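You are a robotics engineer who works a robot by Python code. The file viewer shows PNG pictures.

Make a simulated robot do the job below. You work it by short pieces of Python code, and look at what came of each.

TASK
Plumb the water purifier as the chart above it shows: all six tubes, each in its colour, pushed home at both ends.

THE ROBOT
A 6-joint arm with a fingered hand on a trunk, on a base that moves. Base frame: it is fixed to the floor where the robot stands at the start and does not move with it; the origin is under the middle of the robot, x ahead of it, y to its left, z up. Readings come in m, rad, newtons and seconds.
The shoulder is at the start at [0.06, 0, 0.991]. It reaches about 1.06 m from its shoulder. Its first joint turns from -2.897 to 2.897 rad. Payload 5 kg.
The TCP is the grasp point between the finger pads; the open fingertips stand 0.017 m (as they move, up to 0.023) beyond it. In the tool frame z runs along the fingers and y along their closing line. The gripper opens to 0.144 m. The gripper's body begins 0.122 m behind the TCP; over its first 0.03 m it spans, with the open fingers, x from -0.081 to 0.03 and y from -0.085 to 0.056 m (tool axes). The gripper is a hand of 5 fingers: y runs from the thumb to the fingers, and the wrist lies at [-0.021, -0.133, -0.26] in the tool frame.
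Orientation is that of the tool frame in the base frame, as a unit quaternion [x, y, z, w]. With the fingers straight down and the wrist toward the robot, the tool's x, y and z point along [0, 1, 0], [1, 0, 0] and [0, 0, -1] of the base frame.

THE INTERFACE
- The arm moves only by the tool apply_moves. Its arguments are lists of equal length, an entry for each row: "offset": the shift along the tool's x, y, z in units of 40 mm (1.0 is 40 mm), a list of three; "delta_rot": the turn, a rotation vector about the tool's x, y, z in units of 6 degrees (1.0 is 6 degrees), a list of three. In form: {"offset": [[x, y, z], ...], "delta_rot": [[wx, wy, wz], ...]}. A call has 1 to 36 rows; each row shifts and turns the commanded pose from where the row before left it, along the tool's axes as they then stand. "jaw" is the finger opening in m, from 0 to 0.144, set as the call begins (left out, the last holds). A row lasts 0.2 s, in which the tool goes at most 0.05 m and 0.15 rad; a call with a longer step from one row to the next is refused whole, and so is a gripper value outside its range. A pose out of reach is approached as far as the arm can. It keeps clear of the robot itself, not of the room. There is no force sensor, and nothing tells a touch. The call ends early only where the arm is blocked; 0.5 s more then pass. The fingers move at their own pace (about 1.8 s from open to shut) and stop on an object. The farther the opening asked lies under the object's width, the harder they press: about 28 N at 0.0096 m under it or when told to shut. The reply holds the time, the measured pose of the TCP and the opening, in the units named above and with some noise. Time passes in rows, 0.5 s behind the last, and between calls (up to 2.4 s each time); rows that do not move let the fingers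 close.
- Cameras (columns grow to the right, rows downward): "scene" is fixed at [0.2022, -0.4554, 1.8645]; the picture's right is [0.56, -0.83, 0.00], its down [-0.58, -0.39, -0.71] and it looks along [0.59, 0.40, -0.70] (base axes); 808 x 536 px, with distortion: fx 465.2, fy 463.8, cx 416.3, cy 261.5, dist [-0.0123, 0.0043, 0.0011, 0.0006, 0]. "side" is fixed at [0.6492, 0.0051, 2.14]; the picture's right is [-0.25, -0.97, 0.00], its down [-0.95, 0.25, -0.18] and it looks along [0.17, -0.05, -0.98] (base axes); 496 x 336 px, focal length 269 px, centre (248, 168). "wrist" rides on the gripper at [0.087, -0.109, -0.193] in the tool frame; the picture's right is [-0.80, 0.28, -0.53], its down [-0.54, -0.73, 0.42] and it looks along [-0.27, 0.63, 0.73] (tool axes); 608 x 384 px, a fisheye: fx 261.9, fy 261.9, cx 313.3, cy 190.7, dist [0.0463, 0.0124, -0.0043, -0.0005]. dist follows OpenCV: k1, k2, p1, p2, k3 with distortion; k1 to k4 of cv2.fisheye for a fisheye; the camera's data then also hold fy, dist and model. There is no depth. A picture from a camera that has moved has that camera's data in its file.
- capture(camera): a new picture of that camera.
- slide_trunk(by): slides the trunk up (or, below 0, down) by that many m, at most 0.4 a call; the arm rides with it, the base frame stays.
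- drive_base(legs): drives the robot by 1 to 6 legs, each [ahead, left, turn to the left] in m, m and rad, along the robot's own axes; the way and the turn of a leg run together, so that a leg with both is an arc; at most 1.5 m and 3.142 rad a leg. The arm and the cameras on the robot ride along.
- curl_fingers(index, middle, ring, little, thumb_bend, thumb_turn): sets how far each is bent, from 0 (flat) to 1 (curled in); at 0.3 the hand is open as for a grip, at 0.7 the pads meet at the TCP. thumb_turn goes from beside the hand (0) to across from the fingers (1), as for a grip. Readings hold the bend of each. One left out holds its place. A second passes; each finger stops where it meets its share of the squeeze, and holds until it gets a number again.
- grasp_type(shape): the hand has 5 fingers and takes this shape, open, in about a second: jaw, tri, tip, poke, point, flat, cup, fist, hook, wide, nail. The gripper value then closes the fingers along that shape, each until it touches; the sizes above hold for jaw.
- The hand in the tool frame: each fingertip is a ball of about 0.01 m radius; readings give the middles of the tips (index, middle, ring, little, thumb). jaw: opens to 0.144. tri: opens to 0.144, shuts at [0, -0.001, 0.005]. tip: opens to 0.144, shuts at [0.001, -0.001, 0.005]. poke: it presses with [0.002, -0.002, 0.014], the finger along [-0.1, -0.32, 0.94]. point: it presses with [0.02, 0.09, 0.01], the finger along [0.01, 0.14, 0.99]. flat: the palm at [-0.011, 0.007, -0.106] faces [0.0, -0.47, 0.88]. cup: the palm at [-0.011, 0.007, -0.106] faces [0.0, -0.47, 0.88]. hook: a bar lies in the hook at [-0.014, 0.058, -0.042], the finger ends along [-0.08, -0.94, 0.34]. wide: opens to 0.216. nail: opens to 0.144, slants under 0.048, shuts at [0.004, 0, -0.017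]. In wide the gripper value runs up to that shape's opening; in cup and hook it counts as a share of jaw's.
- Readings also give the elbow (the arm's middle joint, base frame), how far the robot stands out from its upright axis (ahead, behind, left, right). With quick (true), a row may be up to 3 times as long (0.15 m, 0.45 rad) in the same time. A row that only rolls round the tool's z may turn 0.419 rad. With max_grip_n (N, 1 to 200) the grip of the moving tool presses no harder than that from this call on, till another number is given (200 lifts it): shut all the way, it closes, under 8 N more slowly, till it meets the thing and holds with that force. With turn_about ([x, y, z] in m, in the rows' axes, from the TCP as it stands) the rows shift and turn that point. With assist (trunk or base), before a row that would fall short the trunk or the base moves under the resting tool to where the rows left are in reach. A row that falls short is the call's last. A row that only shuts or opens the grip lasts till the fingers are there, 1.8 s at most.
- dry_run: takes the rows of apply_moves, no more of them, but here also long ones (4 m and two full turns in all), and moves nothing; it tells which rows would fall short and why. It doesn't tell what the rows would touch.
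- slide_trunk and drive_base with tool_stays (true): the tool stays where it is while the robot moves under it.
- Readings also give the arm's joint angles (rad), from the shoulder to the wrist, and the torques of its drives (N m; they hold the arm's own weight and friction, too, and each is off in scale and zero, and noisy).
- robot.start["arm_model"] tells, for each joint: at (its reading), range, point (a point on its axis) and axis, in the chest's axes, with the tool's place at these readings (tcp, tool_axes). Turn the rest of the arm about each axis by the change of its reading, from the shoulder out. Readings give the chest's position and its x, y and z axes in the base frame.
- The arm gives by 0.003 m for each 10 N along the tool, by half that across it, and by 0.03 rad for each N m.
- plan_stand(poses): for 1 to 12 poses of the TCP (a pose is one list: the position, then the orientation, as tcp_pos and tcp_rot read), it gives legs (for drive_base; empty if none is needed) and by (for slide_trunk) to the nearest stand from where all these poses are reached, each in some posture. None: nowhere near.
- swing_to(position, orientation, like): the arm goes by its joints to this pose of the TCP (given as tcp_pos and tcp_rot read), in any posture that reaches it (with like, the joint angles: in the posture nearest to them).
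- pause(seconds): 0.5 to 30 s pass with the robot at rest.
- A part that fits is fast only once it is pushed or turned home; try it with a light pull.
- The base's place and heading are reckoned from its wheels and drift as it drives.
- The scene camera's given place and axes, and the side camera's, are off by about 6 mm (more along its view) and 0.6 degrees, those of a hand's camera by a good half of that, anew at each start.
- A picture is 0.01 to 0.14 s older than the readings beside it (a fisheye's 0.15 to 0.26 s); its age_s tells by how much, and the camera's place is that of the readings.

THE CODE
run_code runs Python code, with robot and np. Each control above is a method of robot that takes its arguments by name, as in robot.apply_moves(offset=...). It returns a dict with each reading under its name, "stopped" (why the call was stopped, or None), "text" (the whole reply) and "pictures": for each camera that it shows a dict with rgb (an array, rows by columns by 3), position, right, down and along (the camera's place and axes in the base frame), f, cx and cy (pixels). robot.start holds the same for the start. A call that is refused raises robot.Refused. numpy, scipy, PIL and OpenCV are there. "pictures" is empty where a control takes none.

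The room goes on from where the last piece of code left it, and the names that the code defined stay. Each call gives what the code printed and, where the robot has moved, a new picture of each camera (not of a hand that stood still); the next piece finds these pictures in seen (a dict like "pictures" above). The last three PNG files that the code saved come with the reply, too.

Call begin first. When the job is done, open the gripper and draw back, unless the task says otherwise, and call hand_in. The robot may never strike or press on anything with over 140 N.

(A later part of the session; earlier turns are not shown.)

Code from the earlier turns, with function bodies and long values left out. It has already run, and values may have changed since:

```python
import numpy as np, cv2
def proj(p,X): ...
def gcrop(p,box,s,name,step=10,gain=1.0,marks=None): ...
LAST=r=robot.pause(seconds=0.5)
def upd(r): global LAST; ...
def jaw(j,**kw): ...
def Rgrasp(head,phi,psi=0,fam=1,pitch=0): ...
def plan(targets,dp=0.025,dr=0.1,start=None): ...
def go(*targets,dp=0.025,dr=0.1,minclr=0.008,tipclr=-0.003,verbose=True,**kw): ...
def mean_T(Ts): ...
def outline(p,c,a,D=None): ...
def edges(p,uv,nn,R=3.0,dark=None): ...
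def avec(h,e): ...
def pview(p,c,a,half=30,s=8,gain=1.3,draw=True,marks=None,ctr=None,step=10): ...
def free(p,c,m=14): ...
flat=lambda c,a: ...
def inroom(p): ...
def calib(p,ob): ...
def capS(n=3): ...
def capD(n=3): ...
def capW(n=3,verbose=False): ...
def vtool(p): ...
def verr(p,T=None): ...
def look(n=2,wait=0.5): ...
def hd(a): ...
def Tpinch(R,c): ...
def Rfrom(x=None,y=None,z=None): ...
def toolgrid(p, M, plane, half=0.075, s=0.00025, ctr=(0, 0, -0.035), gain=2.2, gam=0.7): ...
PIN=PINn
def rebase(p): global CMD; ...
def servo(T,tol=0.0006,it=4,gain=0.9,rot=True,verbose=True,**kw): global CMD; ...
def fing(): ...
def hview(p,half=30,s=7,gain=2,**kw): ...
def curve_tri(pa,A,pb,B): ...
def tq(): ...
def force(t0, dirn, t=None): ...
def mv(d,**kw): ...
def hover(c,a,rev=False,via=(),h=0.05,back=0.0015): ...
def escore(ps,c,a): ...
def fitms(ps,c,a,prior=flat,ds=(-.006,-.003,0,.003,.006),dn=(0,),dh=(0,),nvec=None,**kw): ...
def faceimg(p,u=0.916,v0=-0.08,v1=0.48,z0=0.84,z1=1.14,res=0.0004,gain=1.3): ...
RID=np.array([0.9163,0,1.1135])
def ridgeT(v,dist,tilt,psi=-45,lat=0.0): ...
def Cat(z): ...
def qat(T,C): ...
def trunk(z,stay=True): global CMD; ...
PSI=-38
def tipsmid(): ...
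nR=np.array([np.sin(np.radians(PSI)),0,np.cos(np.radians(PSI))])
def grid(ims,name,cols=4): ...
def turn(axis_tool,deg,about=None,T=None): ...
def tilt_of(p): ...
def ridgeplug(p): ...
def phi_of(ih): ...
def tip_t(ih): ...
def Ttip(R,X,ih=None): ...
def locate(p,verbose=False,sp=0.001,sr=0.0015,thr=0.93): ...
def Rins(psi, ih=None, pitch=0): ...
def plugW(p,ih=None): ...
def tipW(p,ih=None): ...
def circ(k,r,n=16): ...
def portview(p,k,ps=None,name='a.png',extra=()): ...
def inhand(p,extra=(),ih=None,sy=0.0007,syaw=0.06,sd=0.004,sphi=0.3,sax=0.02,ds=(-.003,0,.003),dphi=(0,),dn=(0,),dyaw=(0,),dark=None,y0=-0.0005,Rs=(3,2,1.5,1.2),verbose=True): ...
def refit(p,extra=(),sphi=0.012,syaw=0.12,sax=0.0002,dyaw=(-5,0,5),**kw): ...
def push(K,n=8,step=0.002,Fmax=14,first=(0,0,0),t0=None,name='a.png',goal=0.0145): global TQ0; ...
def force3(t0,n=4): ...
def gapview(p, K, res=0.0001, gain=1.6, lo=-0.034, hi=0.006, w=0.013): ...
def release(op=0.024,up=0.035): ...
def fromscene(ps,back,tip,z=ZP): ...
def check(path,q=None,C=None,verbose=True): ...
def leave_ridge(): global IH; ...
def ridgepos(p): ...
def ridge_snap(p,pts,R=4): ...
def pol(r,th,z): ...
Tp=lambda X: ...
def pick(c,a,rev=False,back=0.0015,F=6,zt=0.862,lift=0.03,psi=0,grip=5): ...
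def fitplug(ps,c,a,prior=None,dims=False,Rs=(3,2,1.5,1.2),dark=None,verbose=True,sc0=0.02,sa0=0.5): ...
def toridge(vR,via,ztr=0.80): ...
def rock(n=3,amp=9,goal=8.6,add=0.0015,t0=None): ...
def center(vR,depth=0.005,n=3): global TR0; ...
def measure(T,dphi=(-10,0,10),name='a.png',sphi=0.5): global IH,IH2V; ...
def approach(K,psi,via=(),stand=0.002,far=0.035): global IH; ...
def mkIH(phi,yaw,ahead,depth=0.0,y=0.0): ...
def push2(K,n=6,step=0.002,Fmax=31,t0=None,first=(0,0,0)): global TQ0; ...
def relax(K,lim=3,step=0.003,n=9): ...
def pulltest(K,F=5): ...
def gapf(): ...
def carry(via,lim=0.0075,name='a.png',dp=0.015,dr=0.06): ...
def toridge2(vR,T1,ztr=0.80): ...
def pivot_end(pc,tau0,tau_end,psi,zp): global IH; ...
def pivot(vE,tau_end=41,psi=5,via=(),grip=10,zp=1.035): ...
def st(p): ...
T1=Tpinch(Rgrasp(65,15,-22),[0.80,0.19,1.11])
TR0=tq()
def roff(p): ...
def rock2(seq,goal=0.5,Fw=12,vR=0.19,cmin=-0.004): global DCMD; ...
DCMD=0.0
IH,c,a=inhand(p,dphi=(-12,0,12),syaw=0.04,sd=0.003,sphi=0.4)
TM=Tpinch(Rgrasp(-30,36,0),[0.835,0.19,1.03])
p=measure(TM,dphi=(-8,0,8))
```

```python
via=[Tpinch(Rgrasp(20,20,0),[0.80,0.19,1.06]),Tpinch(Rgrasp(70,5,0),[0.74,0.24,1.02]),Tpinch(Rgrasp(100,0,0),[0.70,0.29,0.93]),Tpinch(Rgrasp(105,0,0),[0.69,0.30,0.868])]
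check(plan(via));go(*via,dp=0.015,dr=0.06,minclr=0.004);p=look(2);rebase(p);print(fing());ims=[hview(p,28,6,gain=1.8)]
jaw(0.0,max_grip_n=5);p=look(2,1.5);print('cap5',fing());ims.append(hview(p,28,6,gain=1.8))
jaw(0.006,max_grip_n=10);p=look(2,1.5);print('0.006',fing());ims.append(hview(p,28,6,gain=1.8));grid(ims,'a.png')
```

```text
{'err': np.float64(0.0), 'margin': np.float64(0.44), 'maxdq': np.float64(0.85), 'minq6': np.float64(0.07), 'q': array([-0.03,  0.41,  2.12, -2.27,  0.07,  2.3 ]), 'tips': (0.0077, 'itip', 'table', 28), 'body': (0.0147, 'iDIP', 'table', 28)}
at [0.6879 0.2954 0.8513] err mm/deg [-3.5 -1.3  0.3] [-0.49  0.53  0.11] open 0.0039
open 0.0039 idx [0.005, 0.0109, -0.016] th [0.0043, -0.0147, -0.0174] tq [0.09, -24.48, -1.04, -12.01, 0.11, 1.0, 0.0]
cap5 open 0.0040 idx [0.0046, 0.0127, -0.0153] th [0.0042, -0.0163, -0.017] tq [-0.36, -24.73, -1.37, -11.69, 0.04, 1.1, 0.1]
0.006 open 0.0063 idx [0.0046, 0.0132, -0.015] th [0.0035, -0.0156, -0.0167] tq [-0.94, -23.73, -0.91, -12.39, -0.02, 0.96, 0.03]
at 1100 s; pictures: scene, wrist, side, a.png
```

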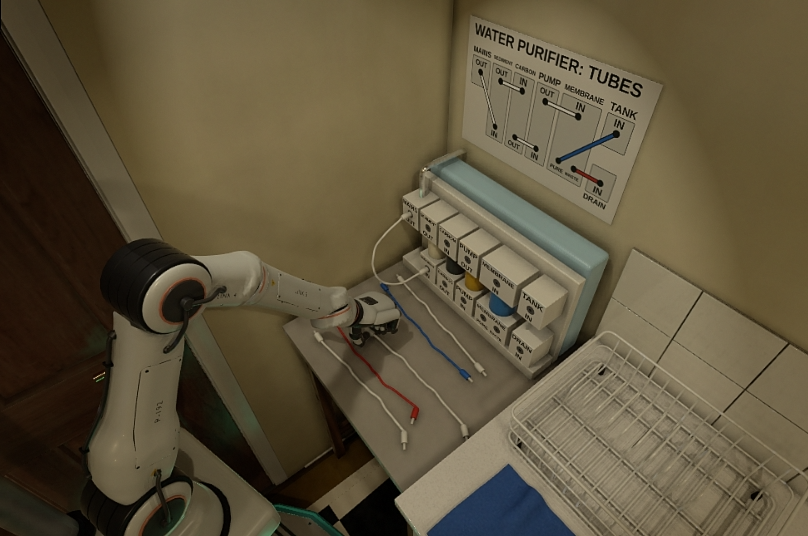

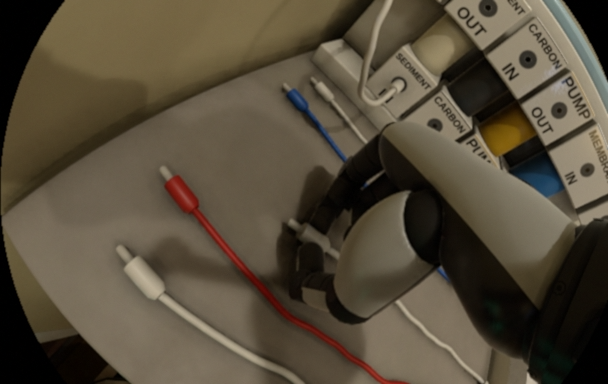

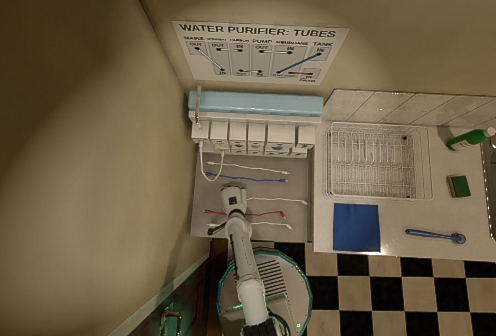

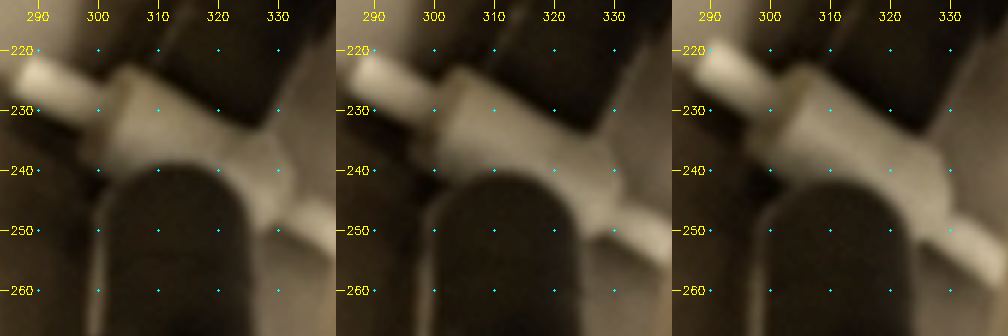

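```python
jaw(0.0,max_grip_n=6);p=look(1,1.0);print(fing(),gapf())
via=[Tpinch(Rgrasp(100,5,0),[0.70,0.28,0.92]),Tpinch(Rgrasp(75,12,-5),[0.75,0.23,1.02]),T1]
check(plan(via));ok=carry(via,lim=0.005,name='c.png')
if ok: p=toridge2(0.19,T1);print(gapf())
```

```text
open 0.0060 idx [0.0052, 0.0123, -0.0161] th [0.0029, -0.0145, -0.0178] tq [0.26, -24.66, -1.65, -11.49, -0.03, 0.94, 0.1] 6.800000000000001
{'err': np.float64(0.0), 'margin': np.float64(0.44), 'maxdq': np.float64(1.51), 'minq6': np.float64(0.03), 'q': array([ 0.06,  0.1 ,  2.06, -1.76,  0.45,  2.04]), 'tips': (0.0249, 'itip', 'table', 0), 'body': (0.032, 'iDIP', 'table', 0)}
{'err': np.float64(0.0), 'margin': np.float64(0.44), 'maxdq': np.float64(0.97), 'minq6': np.float64(0.03), 'q': array([ 0.03,  0.31,  2.12,  0.13,  0.08, -0.03]), 'tips': (0.0206, 'itip', 'table', 0), 'body': (0.0276, 'iDIP', 'table', 0), 'qf': array([ 0.03332525,  0.30871161,  0.        ,  2.1151394 ,  0.1255594 ,
        0.07751664, -0.03281778])}
Traceback (most recent call last):
  File "code128", line 3, in <module>
    check(plan(via));ok=carry(via,lim=0.005,name='c.png')
                        ~~~~~^^^^^^^^^^^^^^^^^^^^^^^^^^^^
  File "code110", line 6, in carry
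    go(T,dp=dp,dr=dr,verbose=False);p=cap('wrist',1);ims.append(hview(p,30,5,gain=1.8));print('open %.4f gap %.1f'%(LAST['opening'],gapf()),np.round(CMD[:3,3],3))
    ~~^^^^^^^^^^^^^^^^^^^^^^^^^^^^^
  File "code9", line 60, in go
    print(c);raise RuntimeError('path refused by my check')
             ^^^^^^^^^^^^^^^^^^^^^^^^^^^^^^^^^^^^^^^^^^^^^^
RuntimeError: path refused by my check
at 1101 s; pictures: scene, wrist, side
```

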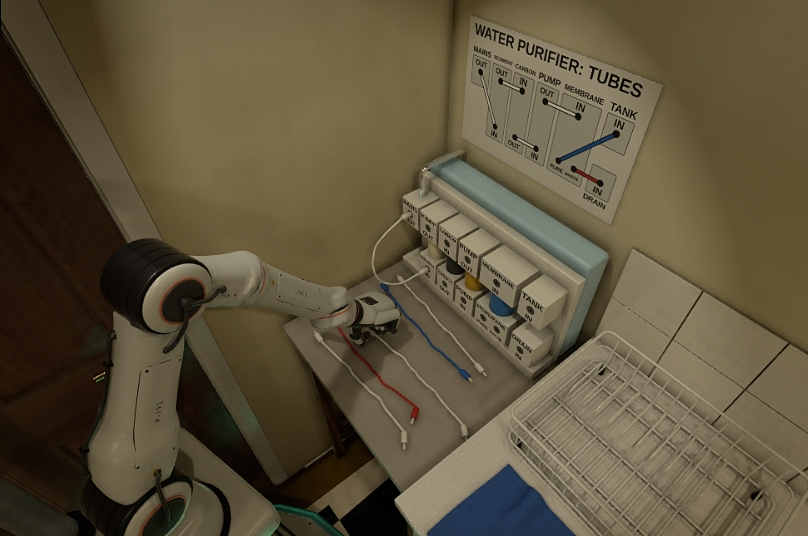

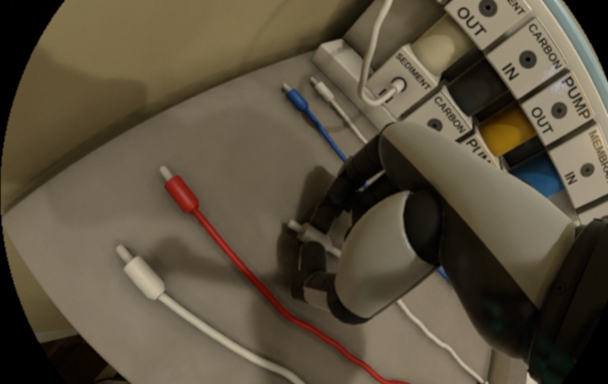

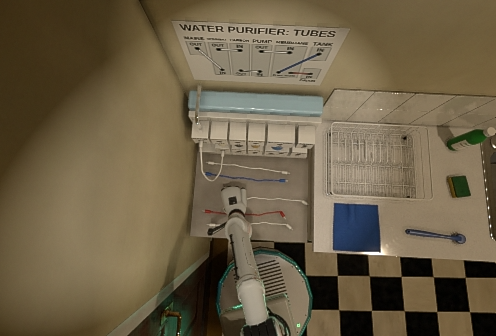

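```python
print(LAST['joint angles'])
via=[Tpinch(Rgrasp(90,0,0),[0.695,0.295,0.885]),Tpinch(Rgrasp(80,3,0),[0.71,0.28,0.93]),Tpinch(Rgrasp(70,12,-5),[0.75,0.23,1.02]),T1]
r=check(plan(via,0.015,0.06))
if r['maxdq']<0.5:
    ok=carry(via,lim=0.004,name='c.png')
    if ok: p=toridge2(0.19,T1);print(gapf())
```

```text
[-0.033, 0.408, 0.0, 2.124, -2.068, 0.063, 2.096]
{'err': np.float64(0.0), 'margin': np.float64(0.44), 'maxdq': np.float64(0.2), 'minq6': np.float64(0.11), 'q': array([ 0.06,  0.1 ,  2.06, -1.76,  0.45,  2.04]), 'tips': (0.0109, 'itip', 'table', 0), 'body': (0.0179, 'iDIP', 'table', 0)}
open 0.0051 gap 6.9 [0.695 0.292 0.868]
open 0.0051 gap 6.9 [0.71  0.277 0.913]
open 0.0052 gap 7.3 [0.752 0.229 1.003]
open 0.0052 gap 7.3 [0.807 0.188 1.094]
trunk 0.7992 [0.809 0.19  1.096] [0.058, 0.023, 0.0, 1.346, -0.792, 0.977, 0.627]
open 0.0052 idx [0.0052, 0.0123, -0.0161] th [0.0053, -0.015, -0.0165] tq [-0.19, -20.58, -1.79, -15.96, -1.42, -2.87, -0.04]
servo 1 left mm [ 0.9 -0.3  0. ] deg [0.2  0.3  0.29] ports 6
open 0.0053 idx [0.0047, 0.0133, -0.0158] th [0.0053, -0.015, -0.0165] tq [-0.93, -25.19, -1.04, -17.79, -0.4, -3.16, 0.09]
8.299999999999997
at 1122 s; pictures: scene, wrist, side, c.png, b.png
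```

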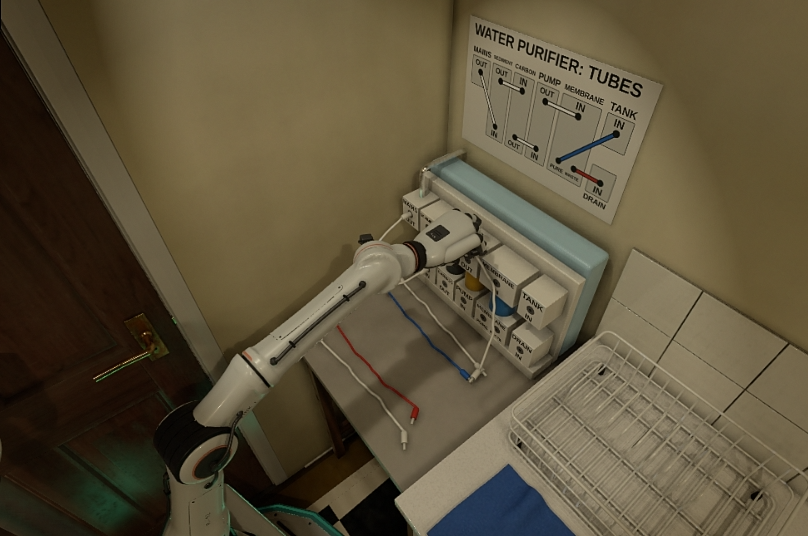

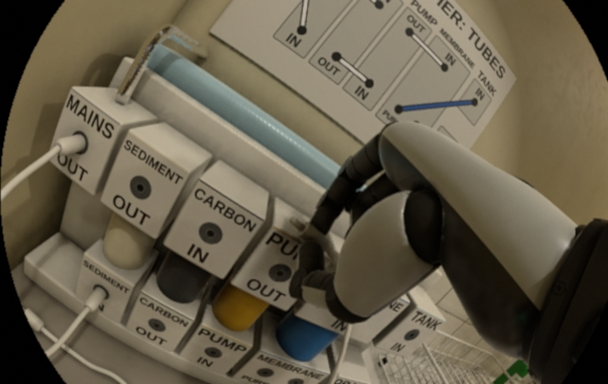

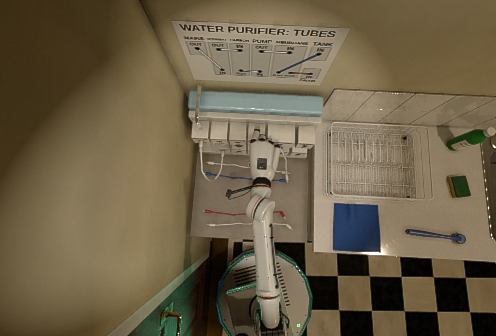

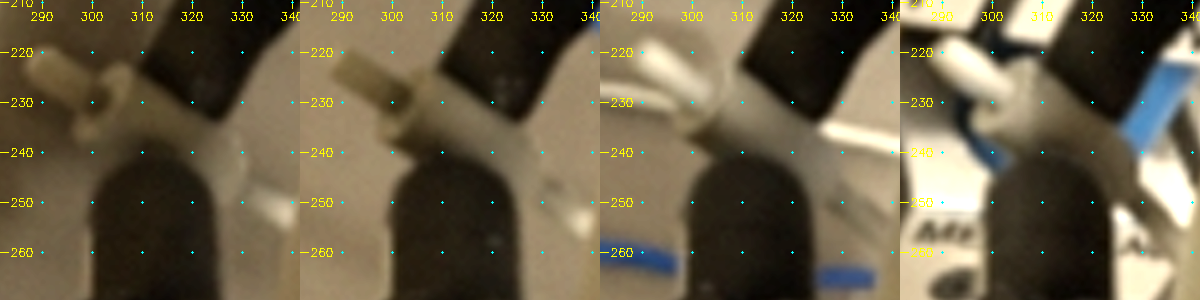

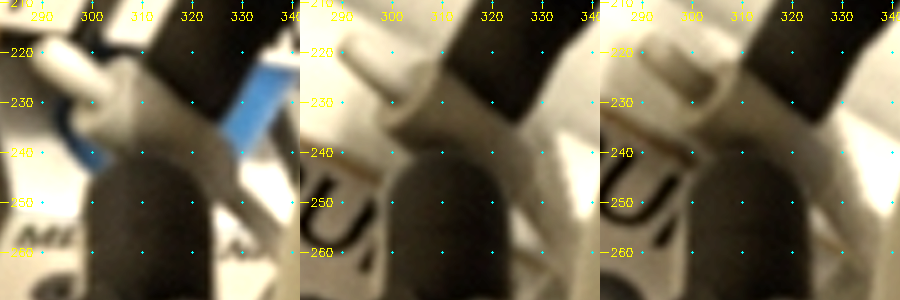

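```python
TR0=tq()
for d in (0.013,0.009,0.006):
    go(ridgeT(0.19,d,0,PSI),dp=0.002,minclr=-0.01,tipclr=-0.015,verbose=False);p=look(1);print(ridgepos(p),'off %.1f'%roff(p),'F %.1f'%force(TR0,nR),LAST['opening'],'%.1f'%gapf())
DCMD=0.005
p=rock2([-9,0,9,0,-9,0],goal=-0.5,Fw=7,cmin=0.0);print(fing())
```

```text
(13.1, 0.4) off 4.9 F -0.1 0.0053 8.3
(10.8, 1.4) off 2.6 F 3.6 0.0057 8.3
(9.6, 1.6) off 2.5 F 5.8 0.0067 8.8
(-9: d9.5 off2.2 l1.1 F6.6 o6.8 c5.0)
(0: d8.3 off1.1 l1.4 F6.6 o7.1 c4.0)
(9: d6.7 off-0.3 l2.0 F4.9 o7.5 c3.0)
(0: d6.6 off-0.5 l1.8 F5.8 o7.6 c2.0)
(-9: d7.0 off-0.7 l2.0 F6.4 o7.1 c2.6)
(0: d6.2 off-1.3 l2.1 F5.6 o7.1 c3.0)
open 0.0071 idx [0.0047, 0.0133, -0.0158] th [0.0046, -0.0158, -0.0177] tq [0.46, -21.5, -1.34, -14.53, -0.44, -2.51, 0.1]
at 1136 s; pictures: scene, wrist, side, a.png
```

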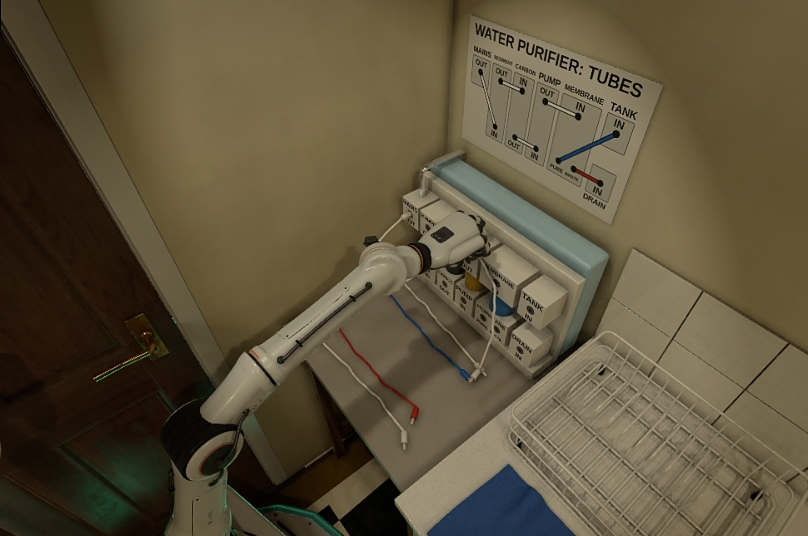

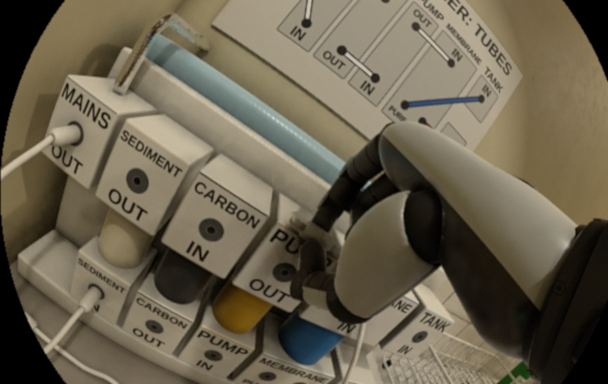

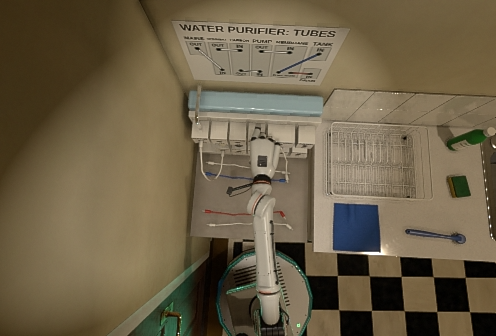

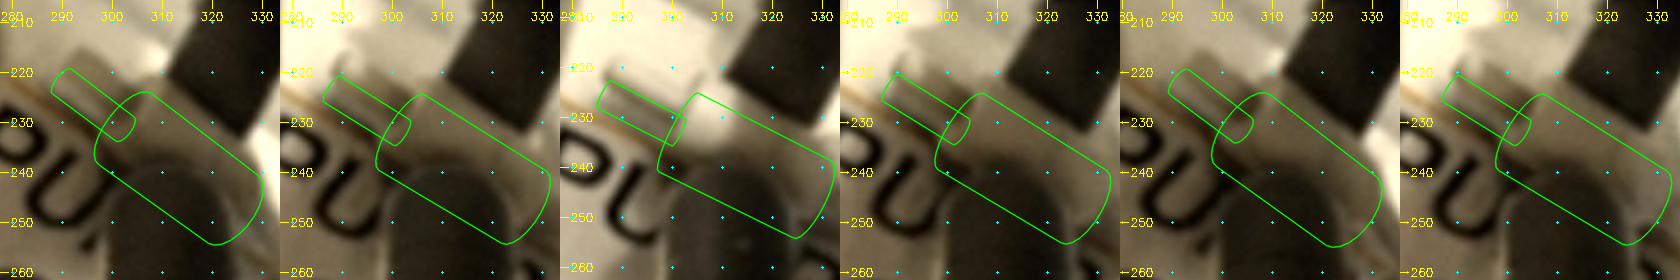

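```python
DCMD=0.003
p=rock2([8,16,23],goal=-2.0,Fw=5,cmin=0.002);print(fing())
IH=mkIH(15,0,0.002,-0.002,-0.0005);IH,c,a=inhand(p,dphi=(-12,0,12),syaw=0.04,sd=0.003,sphi=0.4);grid([pview(p,c,a,28,6,gain=1.5)],'b.png')
```

```text
(8: d6.1 off-1.3 l1.7 F7.9 o7.3 c3.0)
(16: d6.3 off-1.0 l1.7 F7.9 o7.2 c3.0)
(23: d6.6 off-0.3 l2.2 F3.4 o7.5 c3.0)
open 0.0075 idx [0.0047, 0.0133, -0.0158] th [0.0048, -0.0158, -0.0181] tq [-0.03, -20.47, -0.93, -14.33, 0.58, -1.48, -0.2]
in hand c [  8.2  -1.4 -22.6] phi 9.9 yaw -0.9 depth -6.4 ahead 3.6 score 31.2
at 1142 s; pictures: scene, wrist, side, a.png, b.png
```

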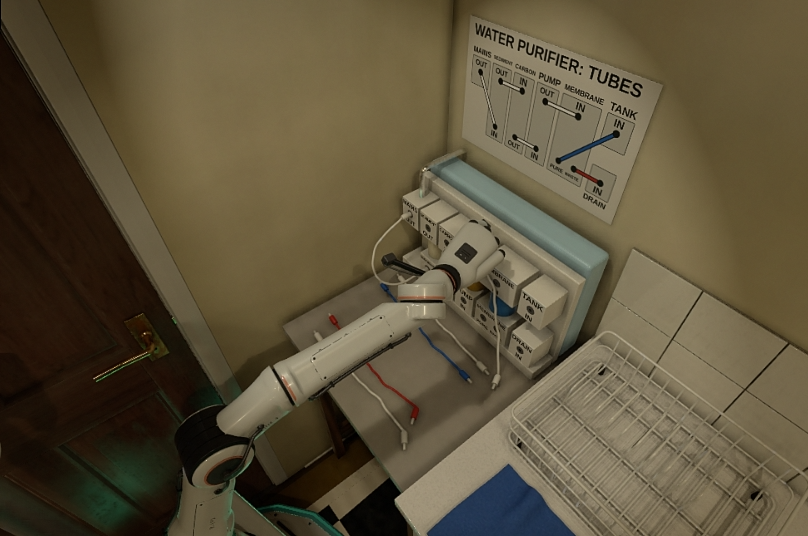

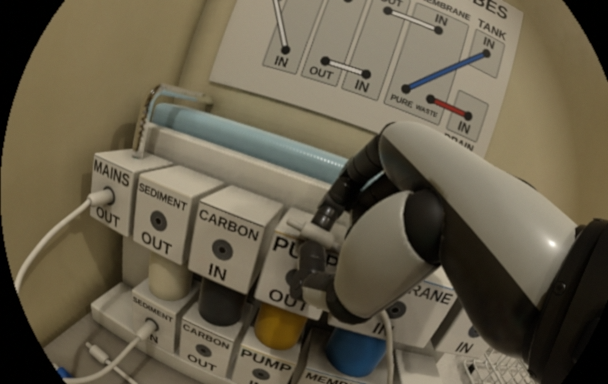

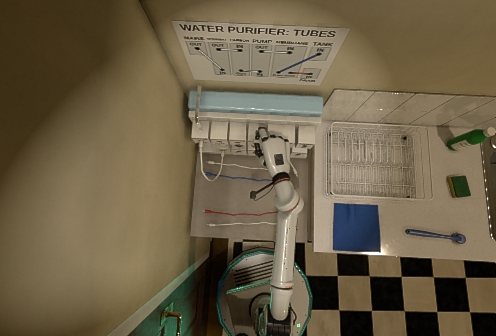

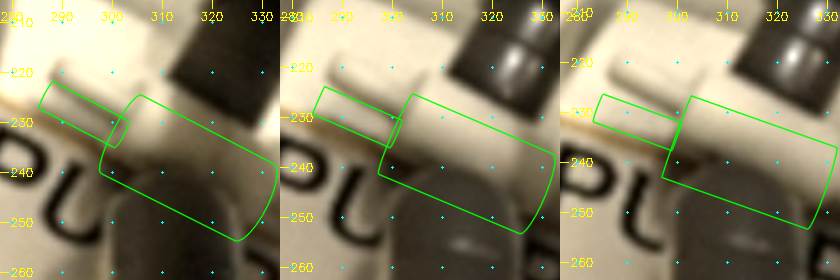

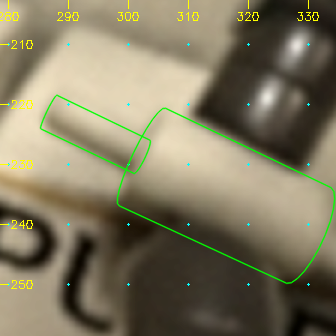

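```python
mv(nR*0.012,dp=0.004);mv(nR*0.03,dp=0.01);p=look(2);rebase(p);print(fing())
IH,c,a=inhand(p,dphi=(-12,0,12),syaw=0.04,sd=0.003,sphi=0.4);grid([pview(p,c,a,28,6,gain=1.5),hview(p,28,6,gain=1.5)],'b.png')
```

```text
open 0.0063 idx [0.0047, 0.0133, -0.0158] th [0.0044, -0.0158, -0.0171] tq [-0.62, -24.57, -1.37, -17.66, 1.32, -1.93, 0.09]
in hand c [  7.   -0.6 -21. ] phi -3.4 yaw -2.3 depth -3.8 ahead 3.7 score 34.6
at 1145 s; pictures: scene, wrist, side, b.png
```

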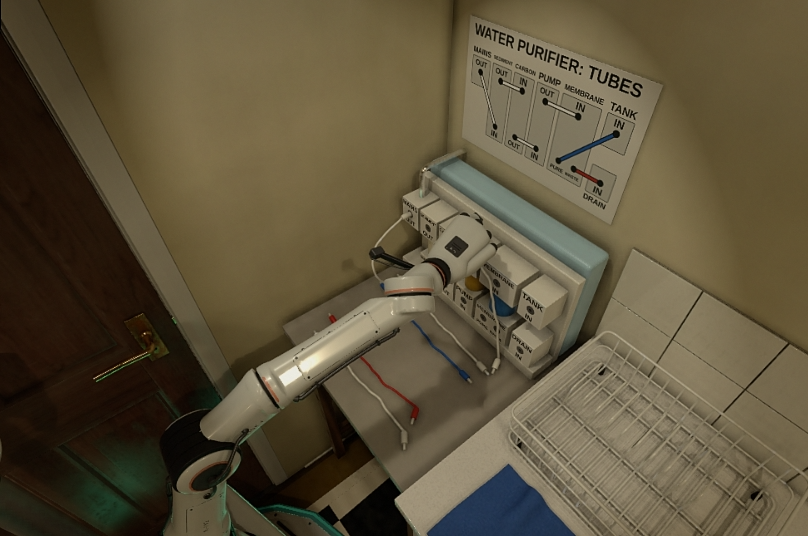

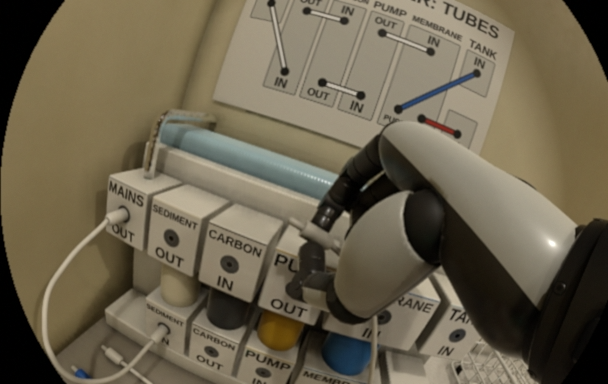

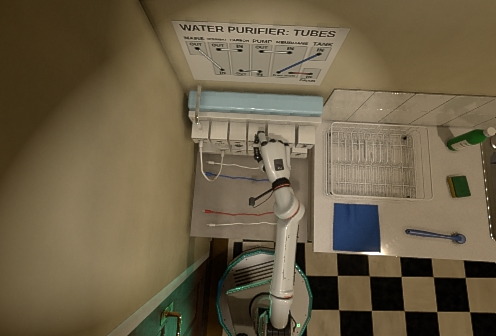

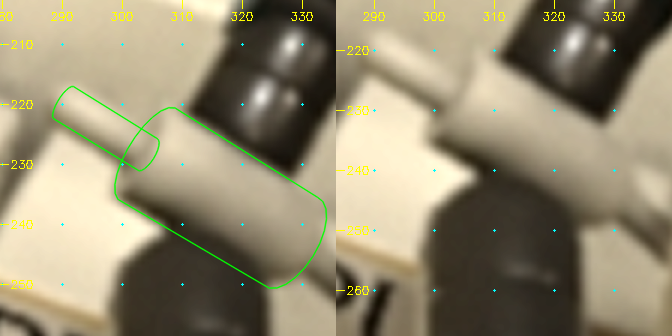

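```python
jaw(0.0,max_grip_n=10);p=look(1,0.5);print(fing());im0=hview(p,28,6,gain=1.5)
go(Tpinch(Rgrasp(65,22,-22),[0.83,0.19,1.12]),Tpinch(Rgrasp(40,22,-5),[0.81,0.19,1.08]),dp=0.02,dr=0.08,verbose=False);trunk(1.12);p=look(1);rebase(p);print(fing());grid([im0,hview(p,28,6,gain=1.5)],'b.png')
go(Tpinch(Rgrasp(10,28,0),[0.82,0.185,1.06]),dp=0.02,dr=0.08,verbose=False)
p=measure(TM,dphi=(-16,-8,0))
```

```text
open 0.0063 idx [0.005, 0.0116, -0.016] th [0.0052, -0.0163, -0.0184] tq [0.2, -25.1, -1.03, -18.01, 1.43, -1.84, -0.04]
trunk 1.1198 [0.814 0.19  1.063] [0.023, 0.236, 0.0, 1.861, -1.185, 0.728, 1.801]
open 0.0063 idx [0.005, 0.0116, -0.016] th [0.0044, -0.016, -0.0184] tq [-0.63, -23.77, -0.68, -16.48, -1.7, -0.79, -0.04]
open 0.0063 idx [0.005, 0.0116, -0.016] th [0.0044, -0.016, -0.0184] tq [-0.36, -33.49, -0.92, -13.5, -2.54, -0.31, -0.13] ports 5
in hand c [  7.3  -0.6 -21.3] phi -6.6 yaw -1.6 depth -3.9 ahead 4.3 score 66.8
at 1161 s; pictures: scene, wrist, side, b.png, a.png
```

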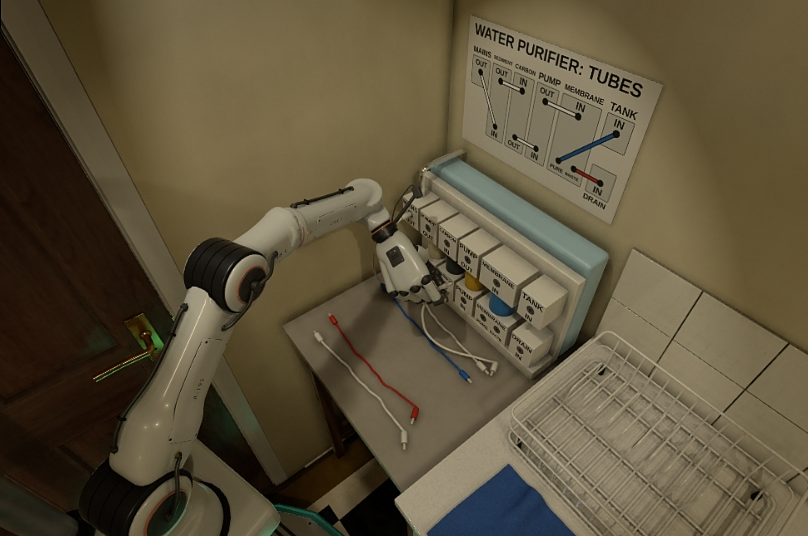

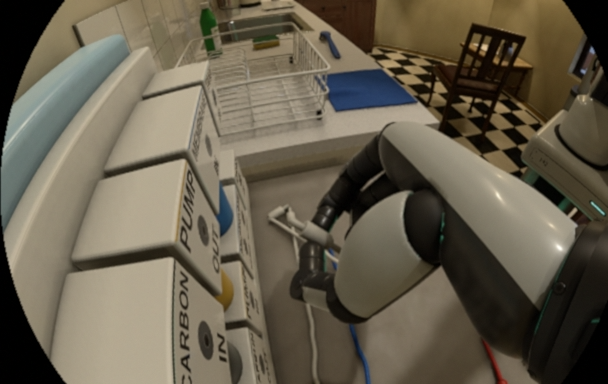

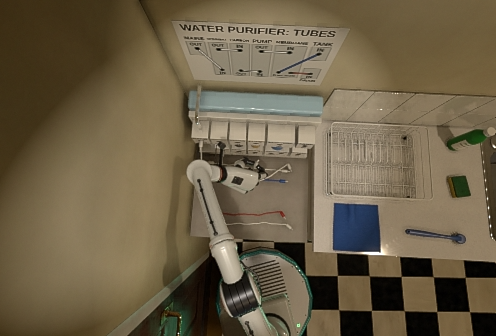

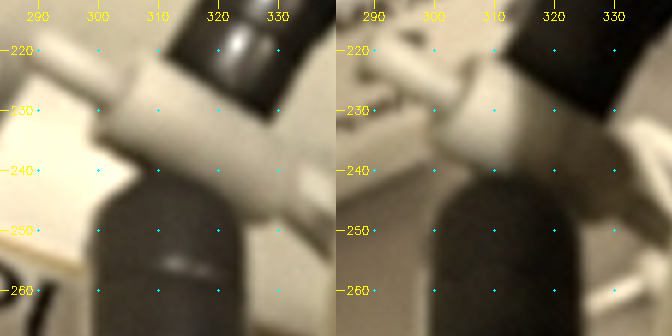

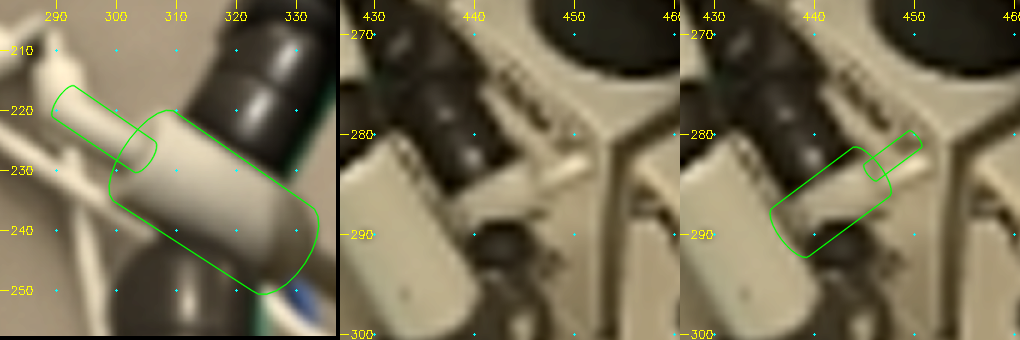

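```python
via=[Tpinch(Rgrasp(0,38,3),[0.80,0.12,1.12]),Tpinch(Rgrasp(10,40,5),[0.77,0.08,1.19]),Tpinch(Rgrasp(10,35,5),[0.80,0.10,1.12]),Tpinch(Rgrasp(5,20,5),[0.84,0.13,1.04])]
r=check(plan(via));ims=[]
for T in via:
    go(T,dp=0.02,dr=0.08,verbose=False);upd(robot.pause(seconds=0.5));ims.append(gcrop(capS(1),(340,230,520,470),2,None,step=0,gain=1.4))
p=capW(1);rebase(p);ims.append(hview(p,28,6,gain=1.5));grid(ims,'a.png',5);print(fing())
```

```text
{'err': np.float64(0.0), 'margin': np.float64(0.59), 'maxdq': np.float64(0.13), 'minq6': np.float64(0.91), 'q': array([ 0.07,  0.5 ,  1.51, -1.06,  1.21,  1.87]), 'tips': (0.0639, 'itip', 'pur', 17), 'body': (0.053, 'wrist', 'wallL', 0)}
open 0.0059 idx [0.0052, 0.013, -0.0162] th [0.0049, -0.0147, -0.0178] tq [-0.2, -29.16, -0.82, -15.12, -2.11, -0.68, 0.01]
at 1171 s; pictures: scene, wrist, side, a.png
```

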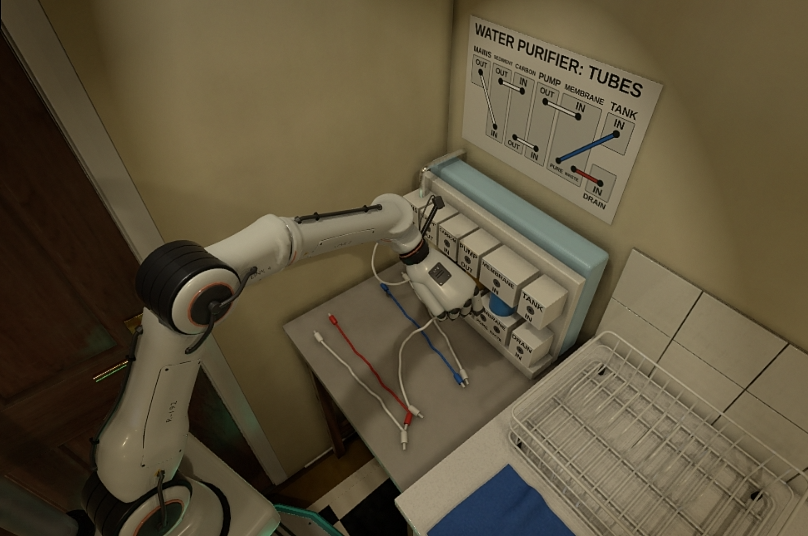

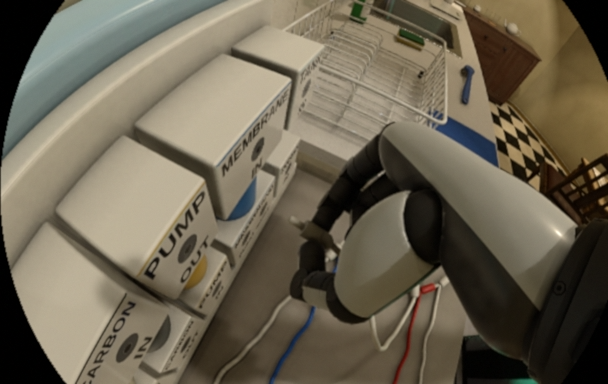

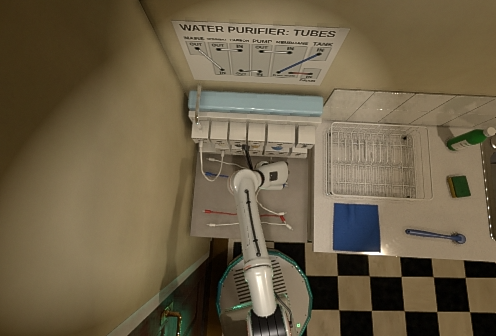

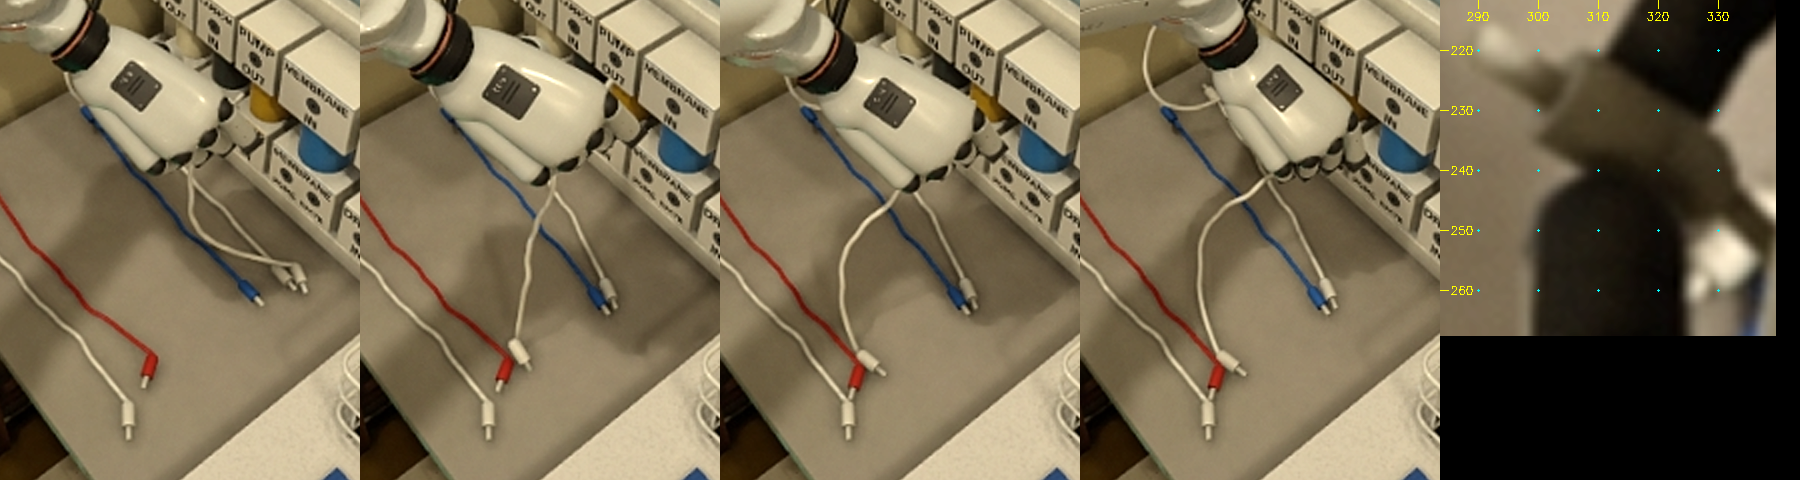

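```python
def pivot_end(pc,tau0,tau_end,psi,zp,grip2=None):
    global IH
    p1=pc.copy();p1[2]=min(zp,1.029);p2=pc.copy();p2[2]=zp
    go(Tpinch(Rgrasp(0,tau_end,psi),p1),minclr=0.002,tipclr=0.0,verbose=False,dr=0.03);go(Tpinch(Rgrasp(0,tau_end,psi),p2),minclr=0.002,tipclr=0.0,verbose=False,dp=0.002)
    p=look(2);print('pinch',np.round((vtool(p)@np.r_[PIN,1])[:3],4),fing())
    f=np.radians(tau_end-5);a=np.array([np.cos(f),0,np.sin(f)]);ah=(IH[0]-PIN)@IH[1];dp_=(IH[0]-PIN)@np.array([-IH[1][2],0,IH[1][0]])+0.002
    IH=(PIN+ah*a+dp_*np.array([-a[2],0,a[0]]),a);IH,c,a=inhand(p,ds=(0,),dphi=(-15,0),sphi=0.3,syaw=0.03,sd=0.003,sax=0.002)
    grid([pview(p,c,a,28,6,gain=1.5)],'b.png')
    if grip2: jaw(0.0,max_grip_n=grip2);upd(robot.pause(seconds=1))
    mv([-0.01,0,-0.003],dp=0.005);mv([-0.04,0,0],dp=0.015)
def pivot(vE,tau_end=41,psi=5,via=(),zp=1.034,grip2=None):
    tau0=max(phi_of(IH)+3,12);R1=Rgrasp(0,tau0,psi);Xe=np.array([0.9235,vE,1.030])
    T0_=Ttip(R1,Xe-[0.04,0,0]);go(*via,T0_,dp=0.015,dr=0.06,verbose=False);p=servo(T0_,it=2,tol=0.001)
    T1=Ttip(R1,Xe);go(T1,dp=0.008,minclr=0.003,tipclr=0.003,verbose=False)
    pivot_end((T1@np.r_[PIN,1])[:3],tau0,tau_end,psi,zp,grip2)
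pivot(0.135,tau_end=42)
p=measure(TM,dphi=(-8,0,8))
```

```text
servo 0 left mm [-1.2 -1.5 -0. ] deg [-0.12 -0.18 -0.01] ports 1
pinch [0.8951 0.136  1.0332] open 0.0016 idx [0.005, 0.0112, -0.016] th [0.0022, -0.013, -0.0169] tq [0.15, -31.5, -0.83, -16.26, -2.83, -0.27, 0.1]
in hand c [  9.9  -0.7 -19.3] phi 40.1 yaw -1.2 depth -5.9 ahead 3.4 score 16.5
open 0.0001 idx [0.0053, 0.0079, -0.0157] th [0.0025, -0.0083, -0.0201] tq [-0.62, -33.31, -1.34, -13.63, -2.56, -0.26, 0.06] ports 5
in hand c [ 11.4  -1.5 -20.8] phi 31.2 yaw -12.9 depth -7.4 ahead 4.9 score 39.4
at 1187 s; pictures: scene, wrist, side, b.png, a.png
```

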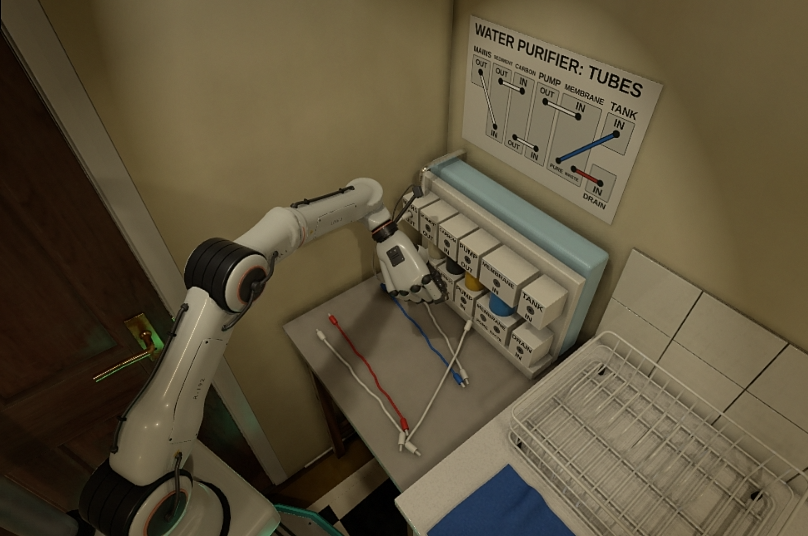

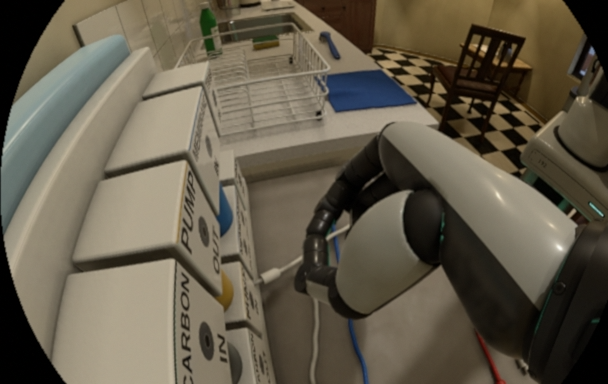

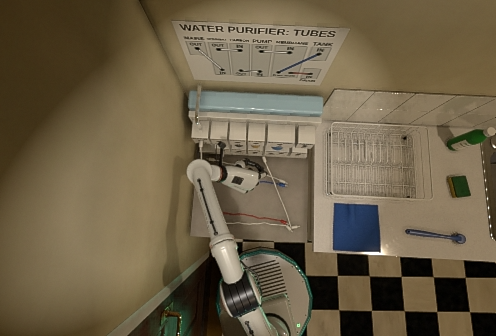

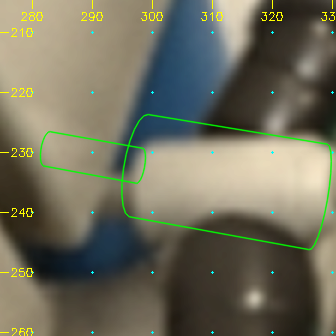

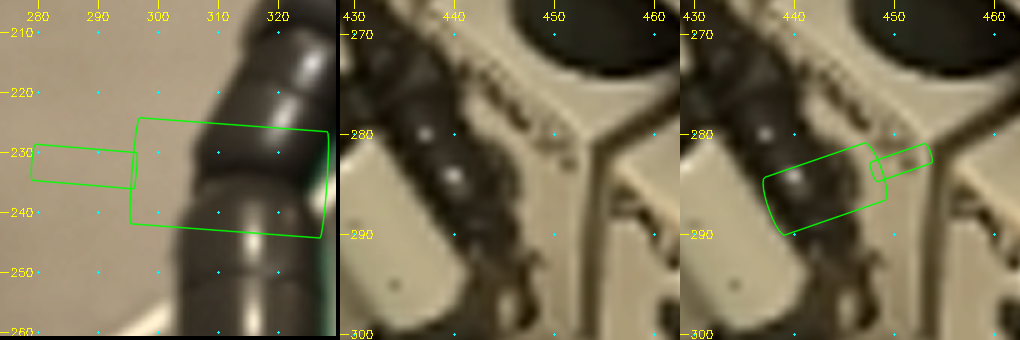

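```python
def topview(p,z=0.856,u0=0.48,u1=0.93,v0=-0.11,v1=0.49,res=0.0006,gain=1.5,marks=()):
    us=np.arange(u1,u0,-res);vs=np.arange(v1,v0,-res);A,B=np.meshgrid(vs,us);P=np.stack([B,A,np.full_like(A,z)],-1)
    uv=proj(p,P.reshape(-1,3)).reshape(*A.shape,2).astype(np.float32);im=np.clip(cv2.remap(p['rgb'],uv[...,0],uv[...,1],cv2.INTER_CUBIC)*gain,0,255).astype(np.uint8)
    st=0.05 if (u1-u0)>0.2 else 0.02
    for v in np.arange(np.ceil(v0/st)*st,v1,st):
        x=int((v1-v)/res);cv2.putText(im,'%.2f'%v,(x-15,14),0,0.4,(255,255,0),1)
        for u in np.arange(np.ceil(u0/st)*st,u1,st): cv2.circle(im,(x,int((u1-u)/res)),1,(0,255,255),-1)
    for u in np.arange(np.ceil(u0/st)*st,u1,st): cv2.putText(im,'%.2f'%u,(2,int((u1-u)/res)+4),0,0.4,(255,255,0),1)
    for m in marks: cv2.drawMarker(im,(int((v1-m[1])/res),int((u1-m[0])/res)),(255,0,255),cv2.MARKER_CROSS,9,1)
    return im
jaw(0.02,max_grip_n=10)
go(Tpinch(Rgrasp(0,25,0),[0.80,0.20,1.12]),Tpinch(Rgrasp(25,15,0),[0.78,0.22,1.22]),dp=0.025,dr=0.1,verbose=False);p=look(3);rebase(p);ps=capS(6)
grid([topview(ps)],'a.png');grid([topview(p)],'b.png')
```

```text
at 1191 s; pictures: scene, wrist, side, a.png, b.png
```

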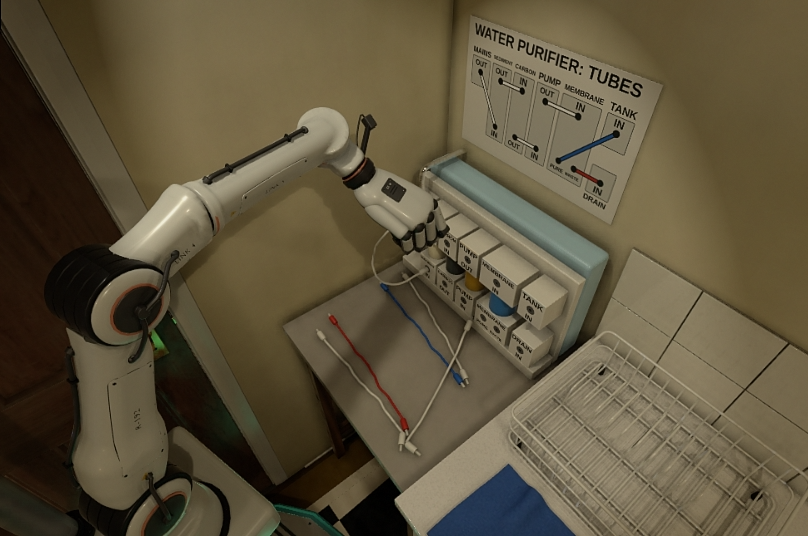

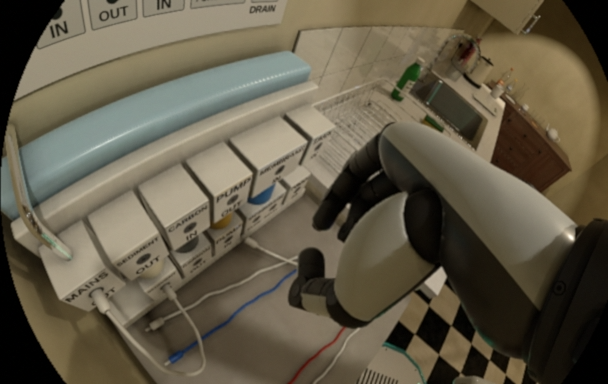

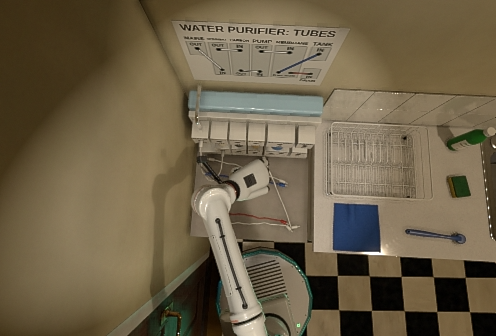

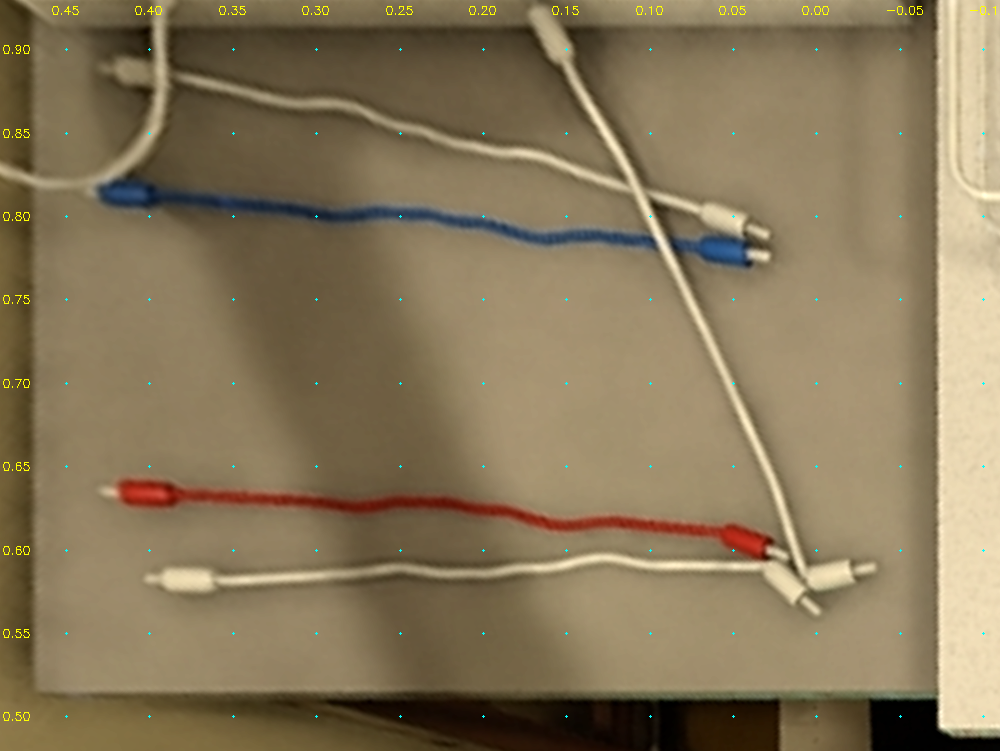

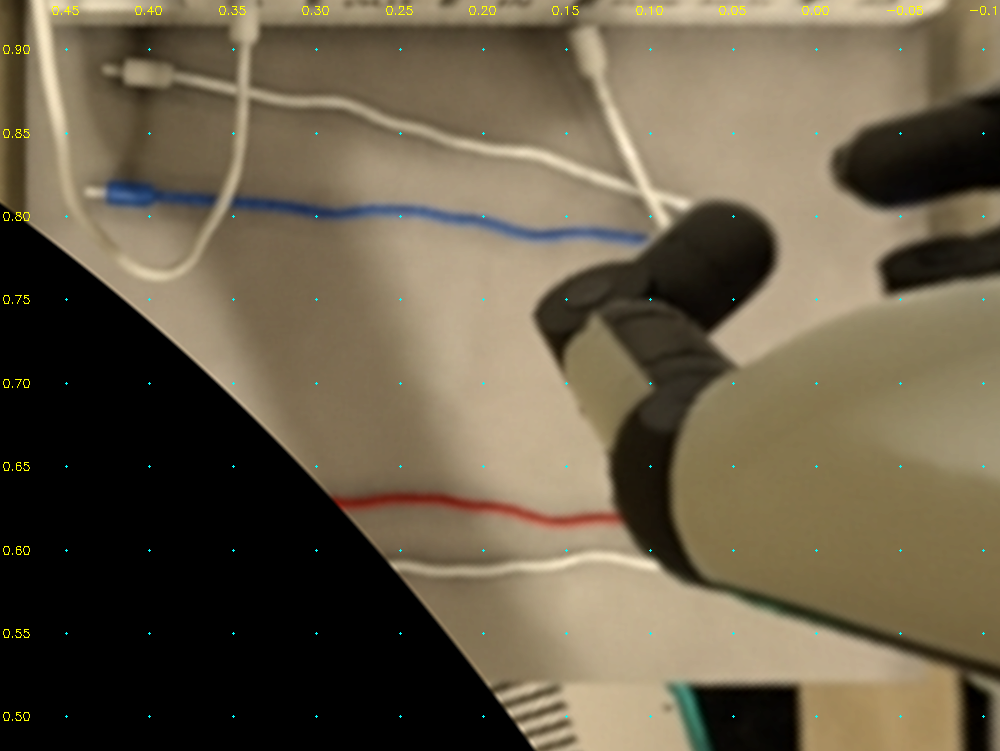

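```python
b0=np.array([0.875,0.122,0.89])
grid([gcrop(ps,(450,305,490,345),12,None,gain=1.5,step=5),gcrop(p,(230,220,280,270),10,None,gain=1.7,step=5)],'a.png')
```

```text
at 1191 s; pictures: a.png
```

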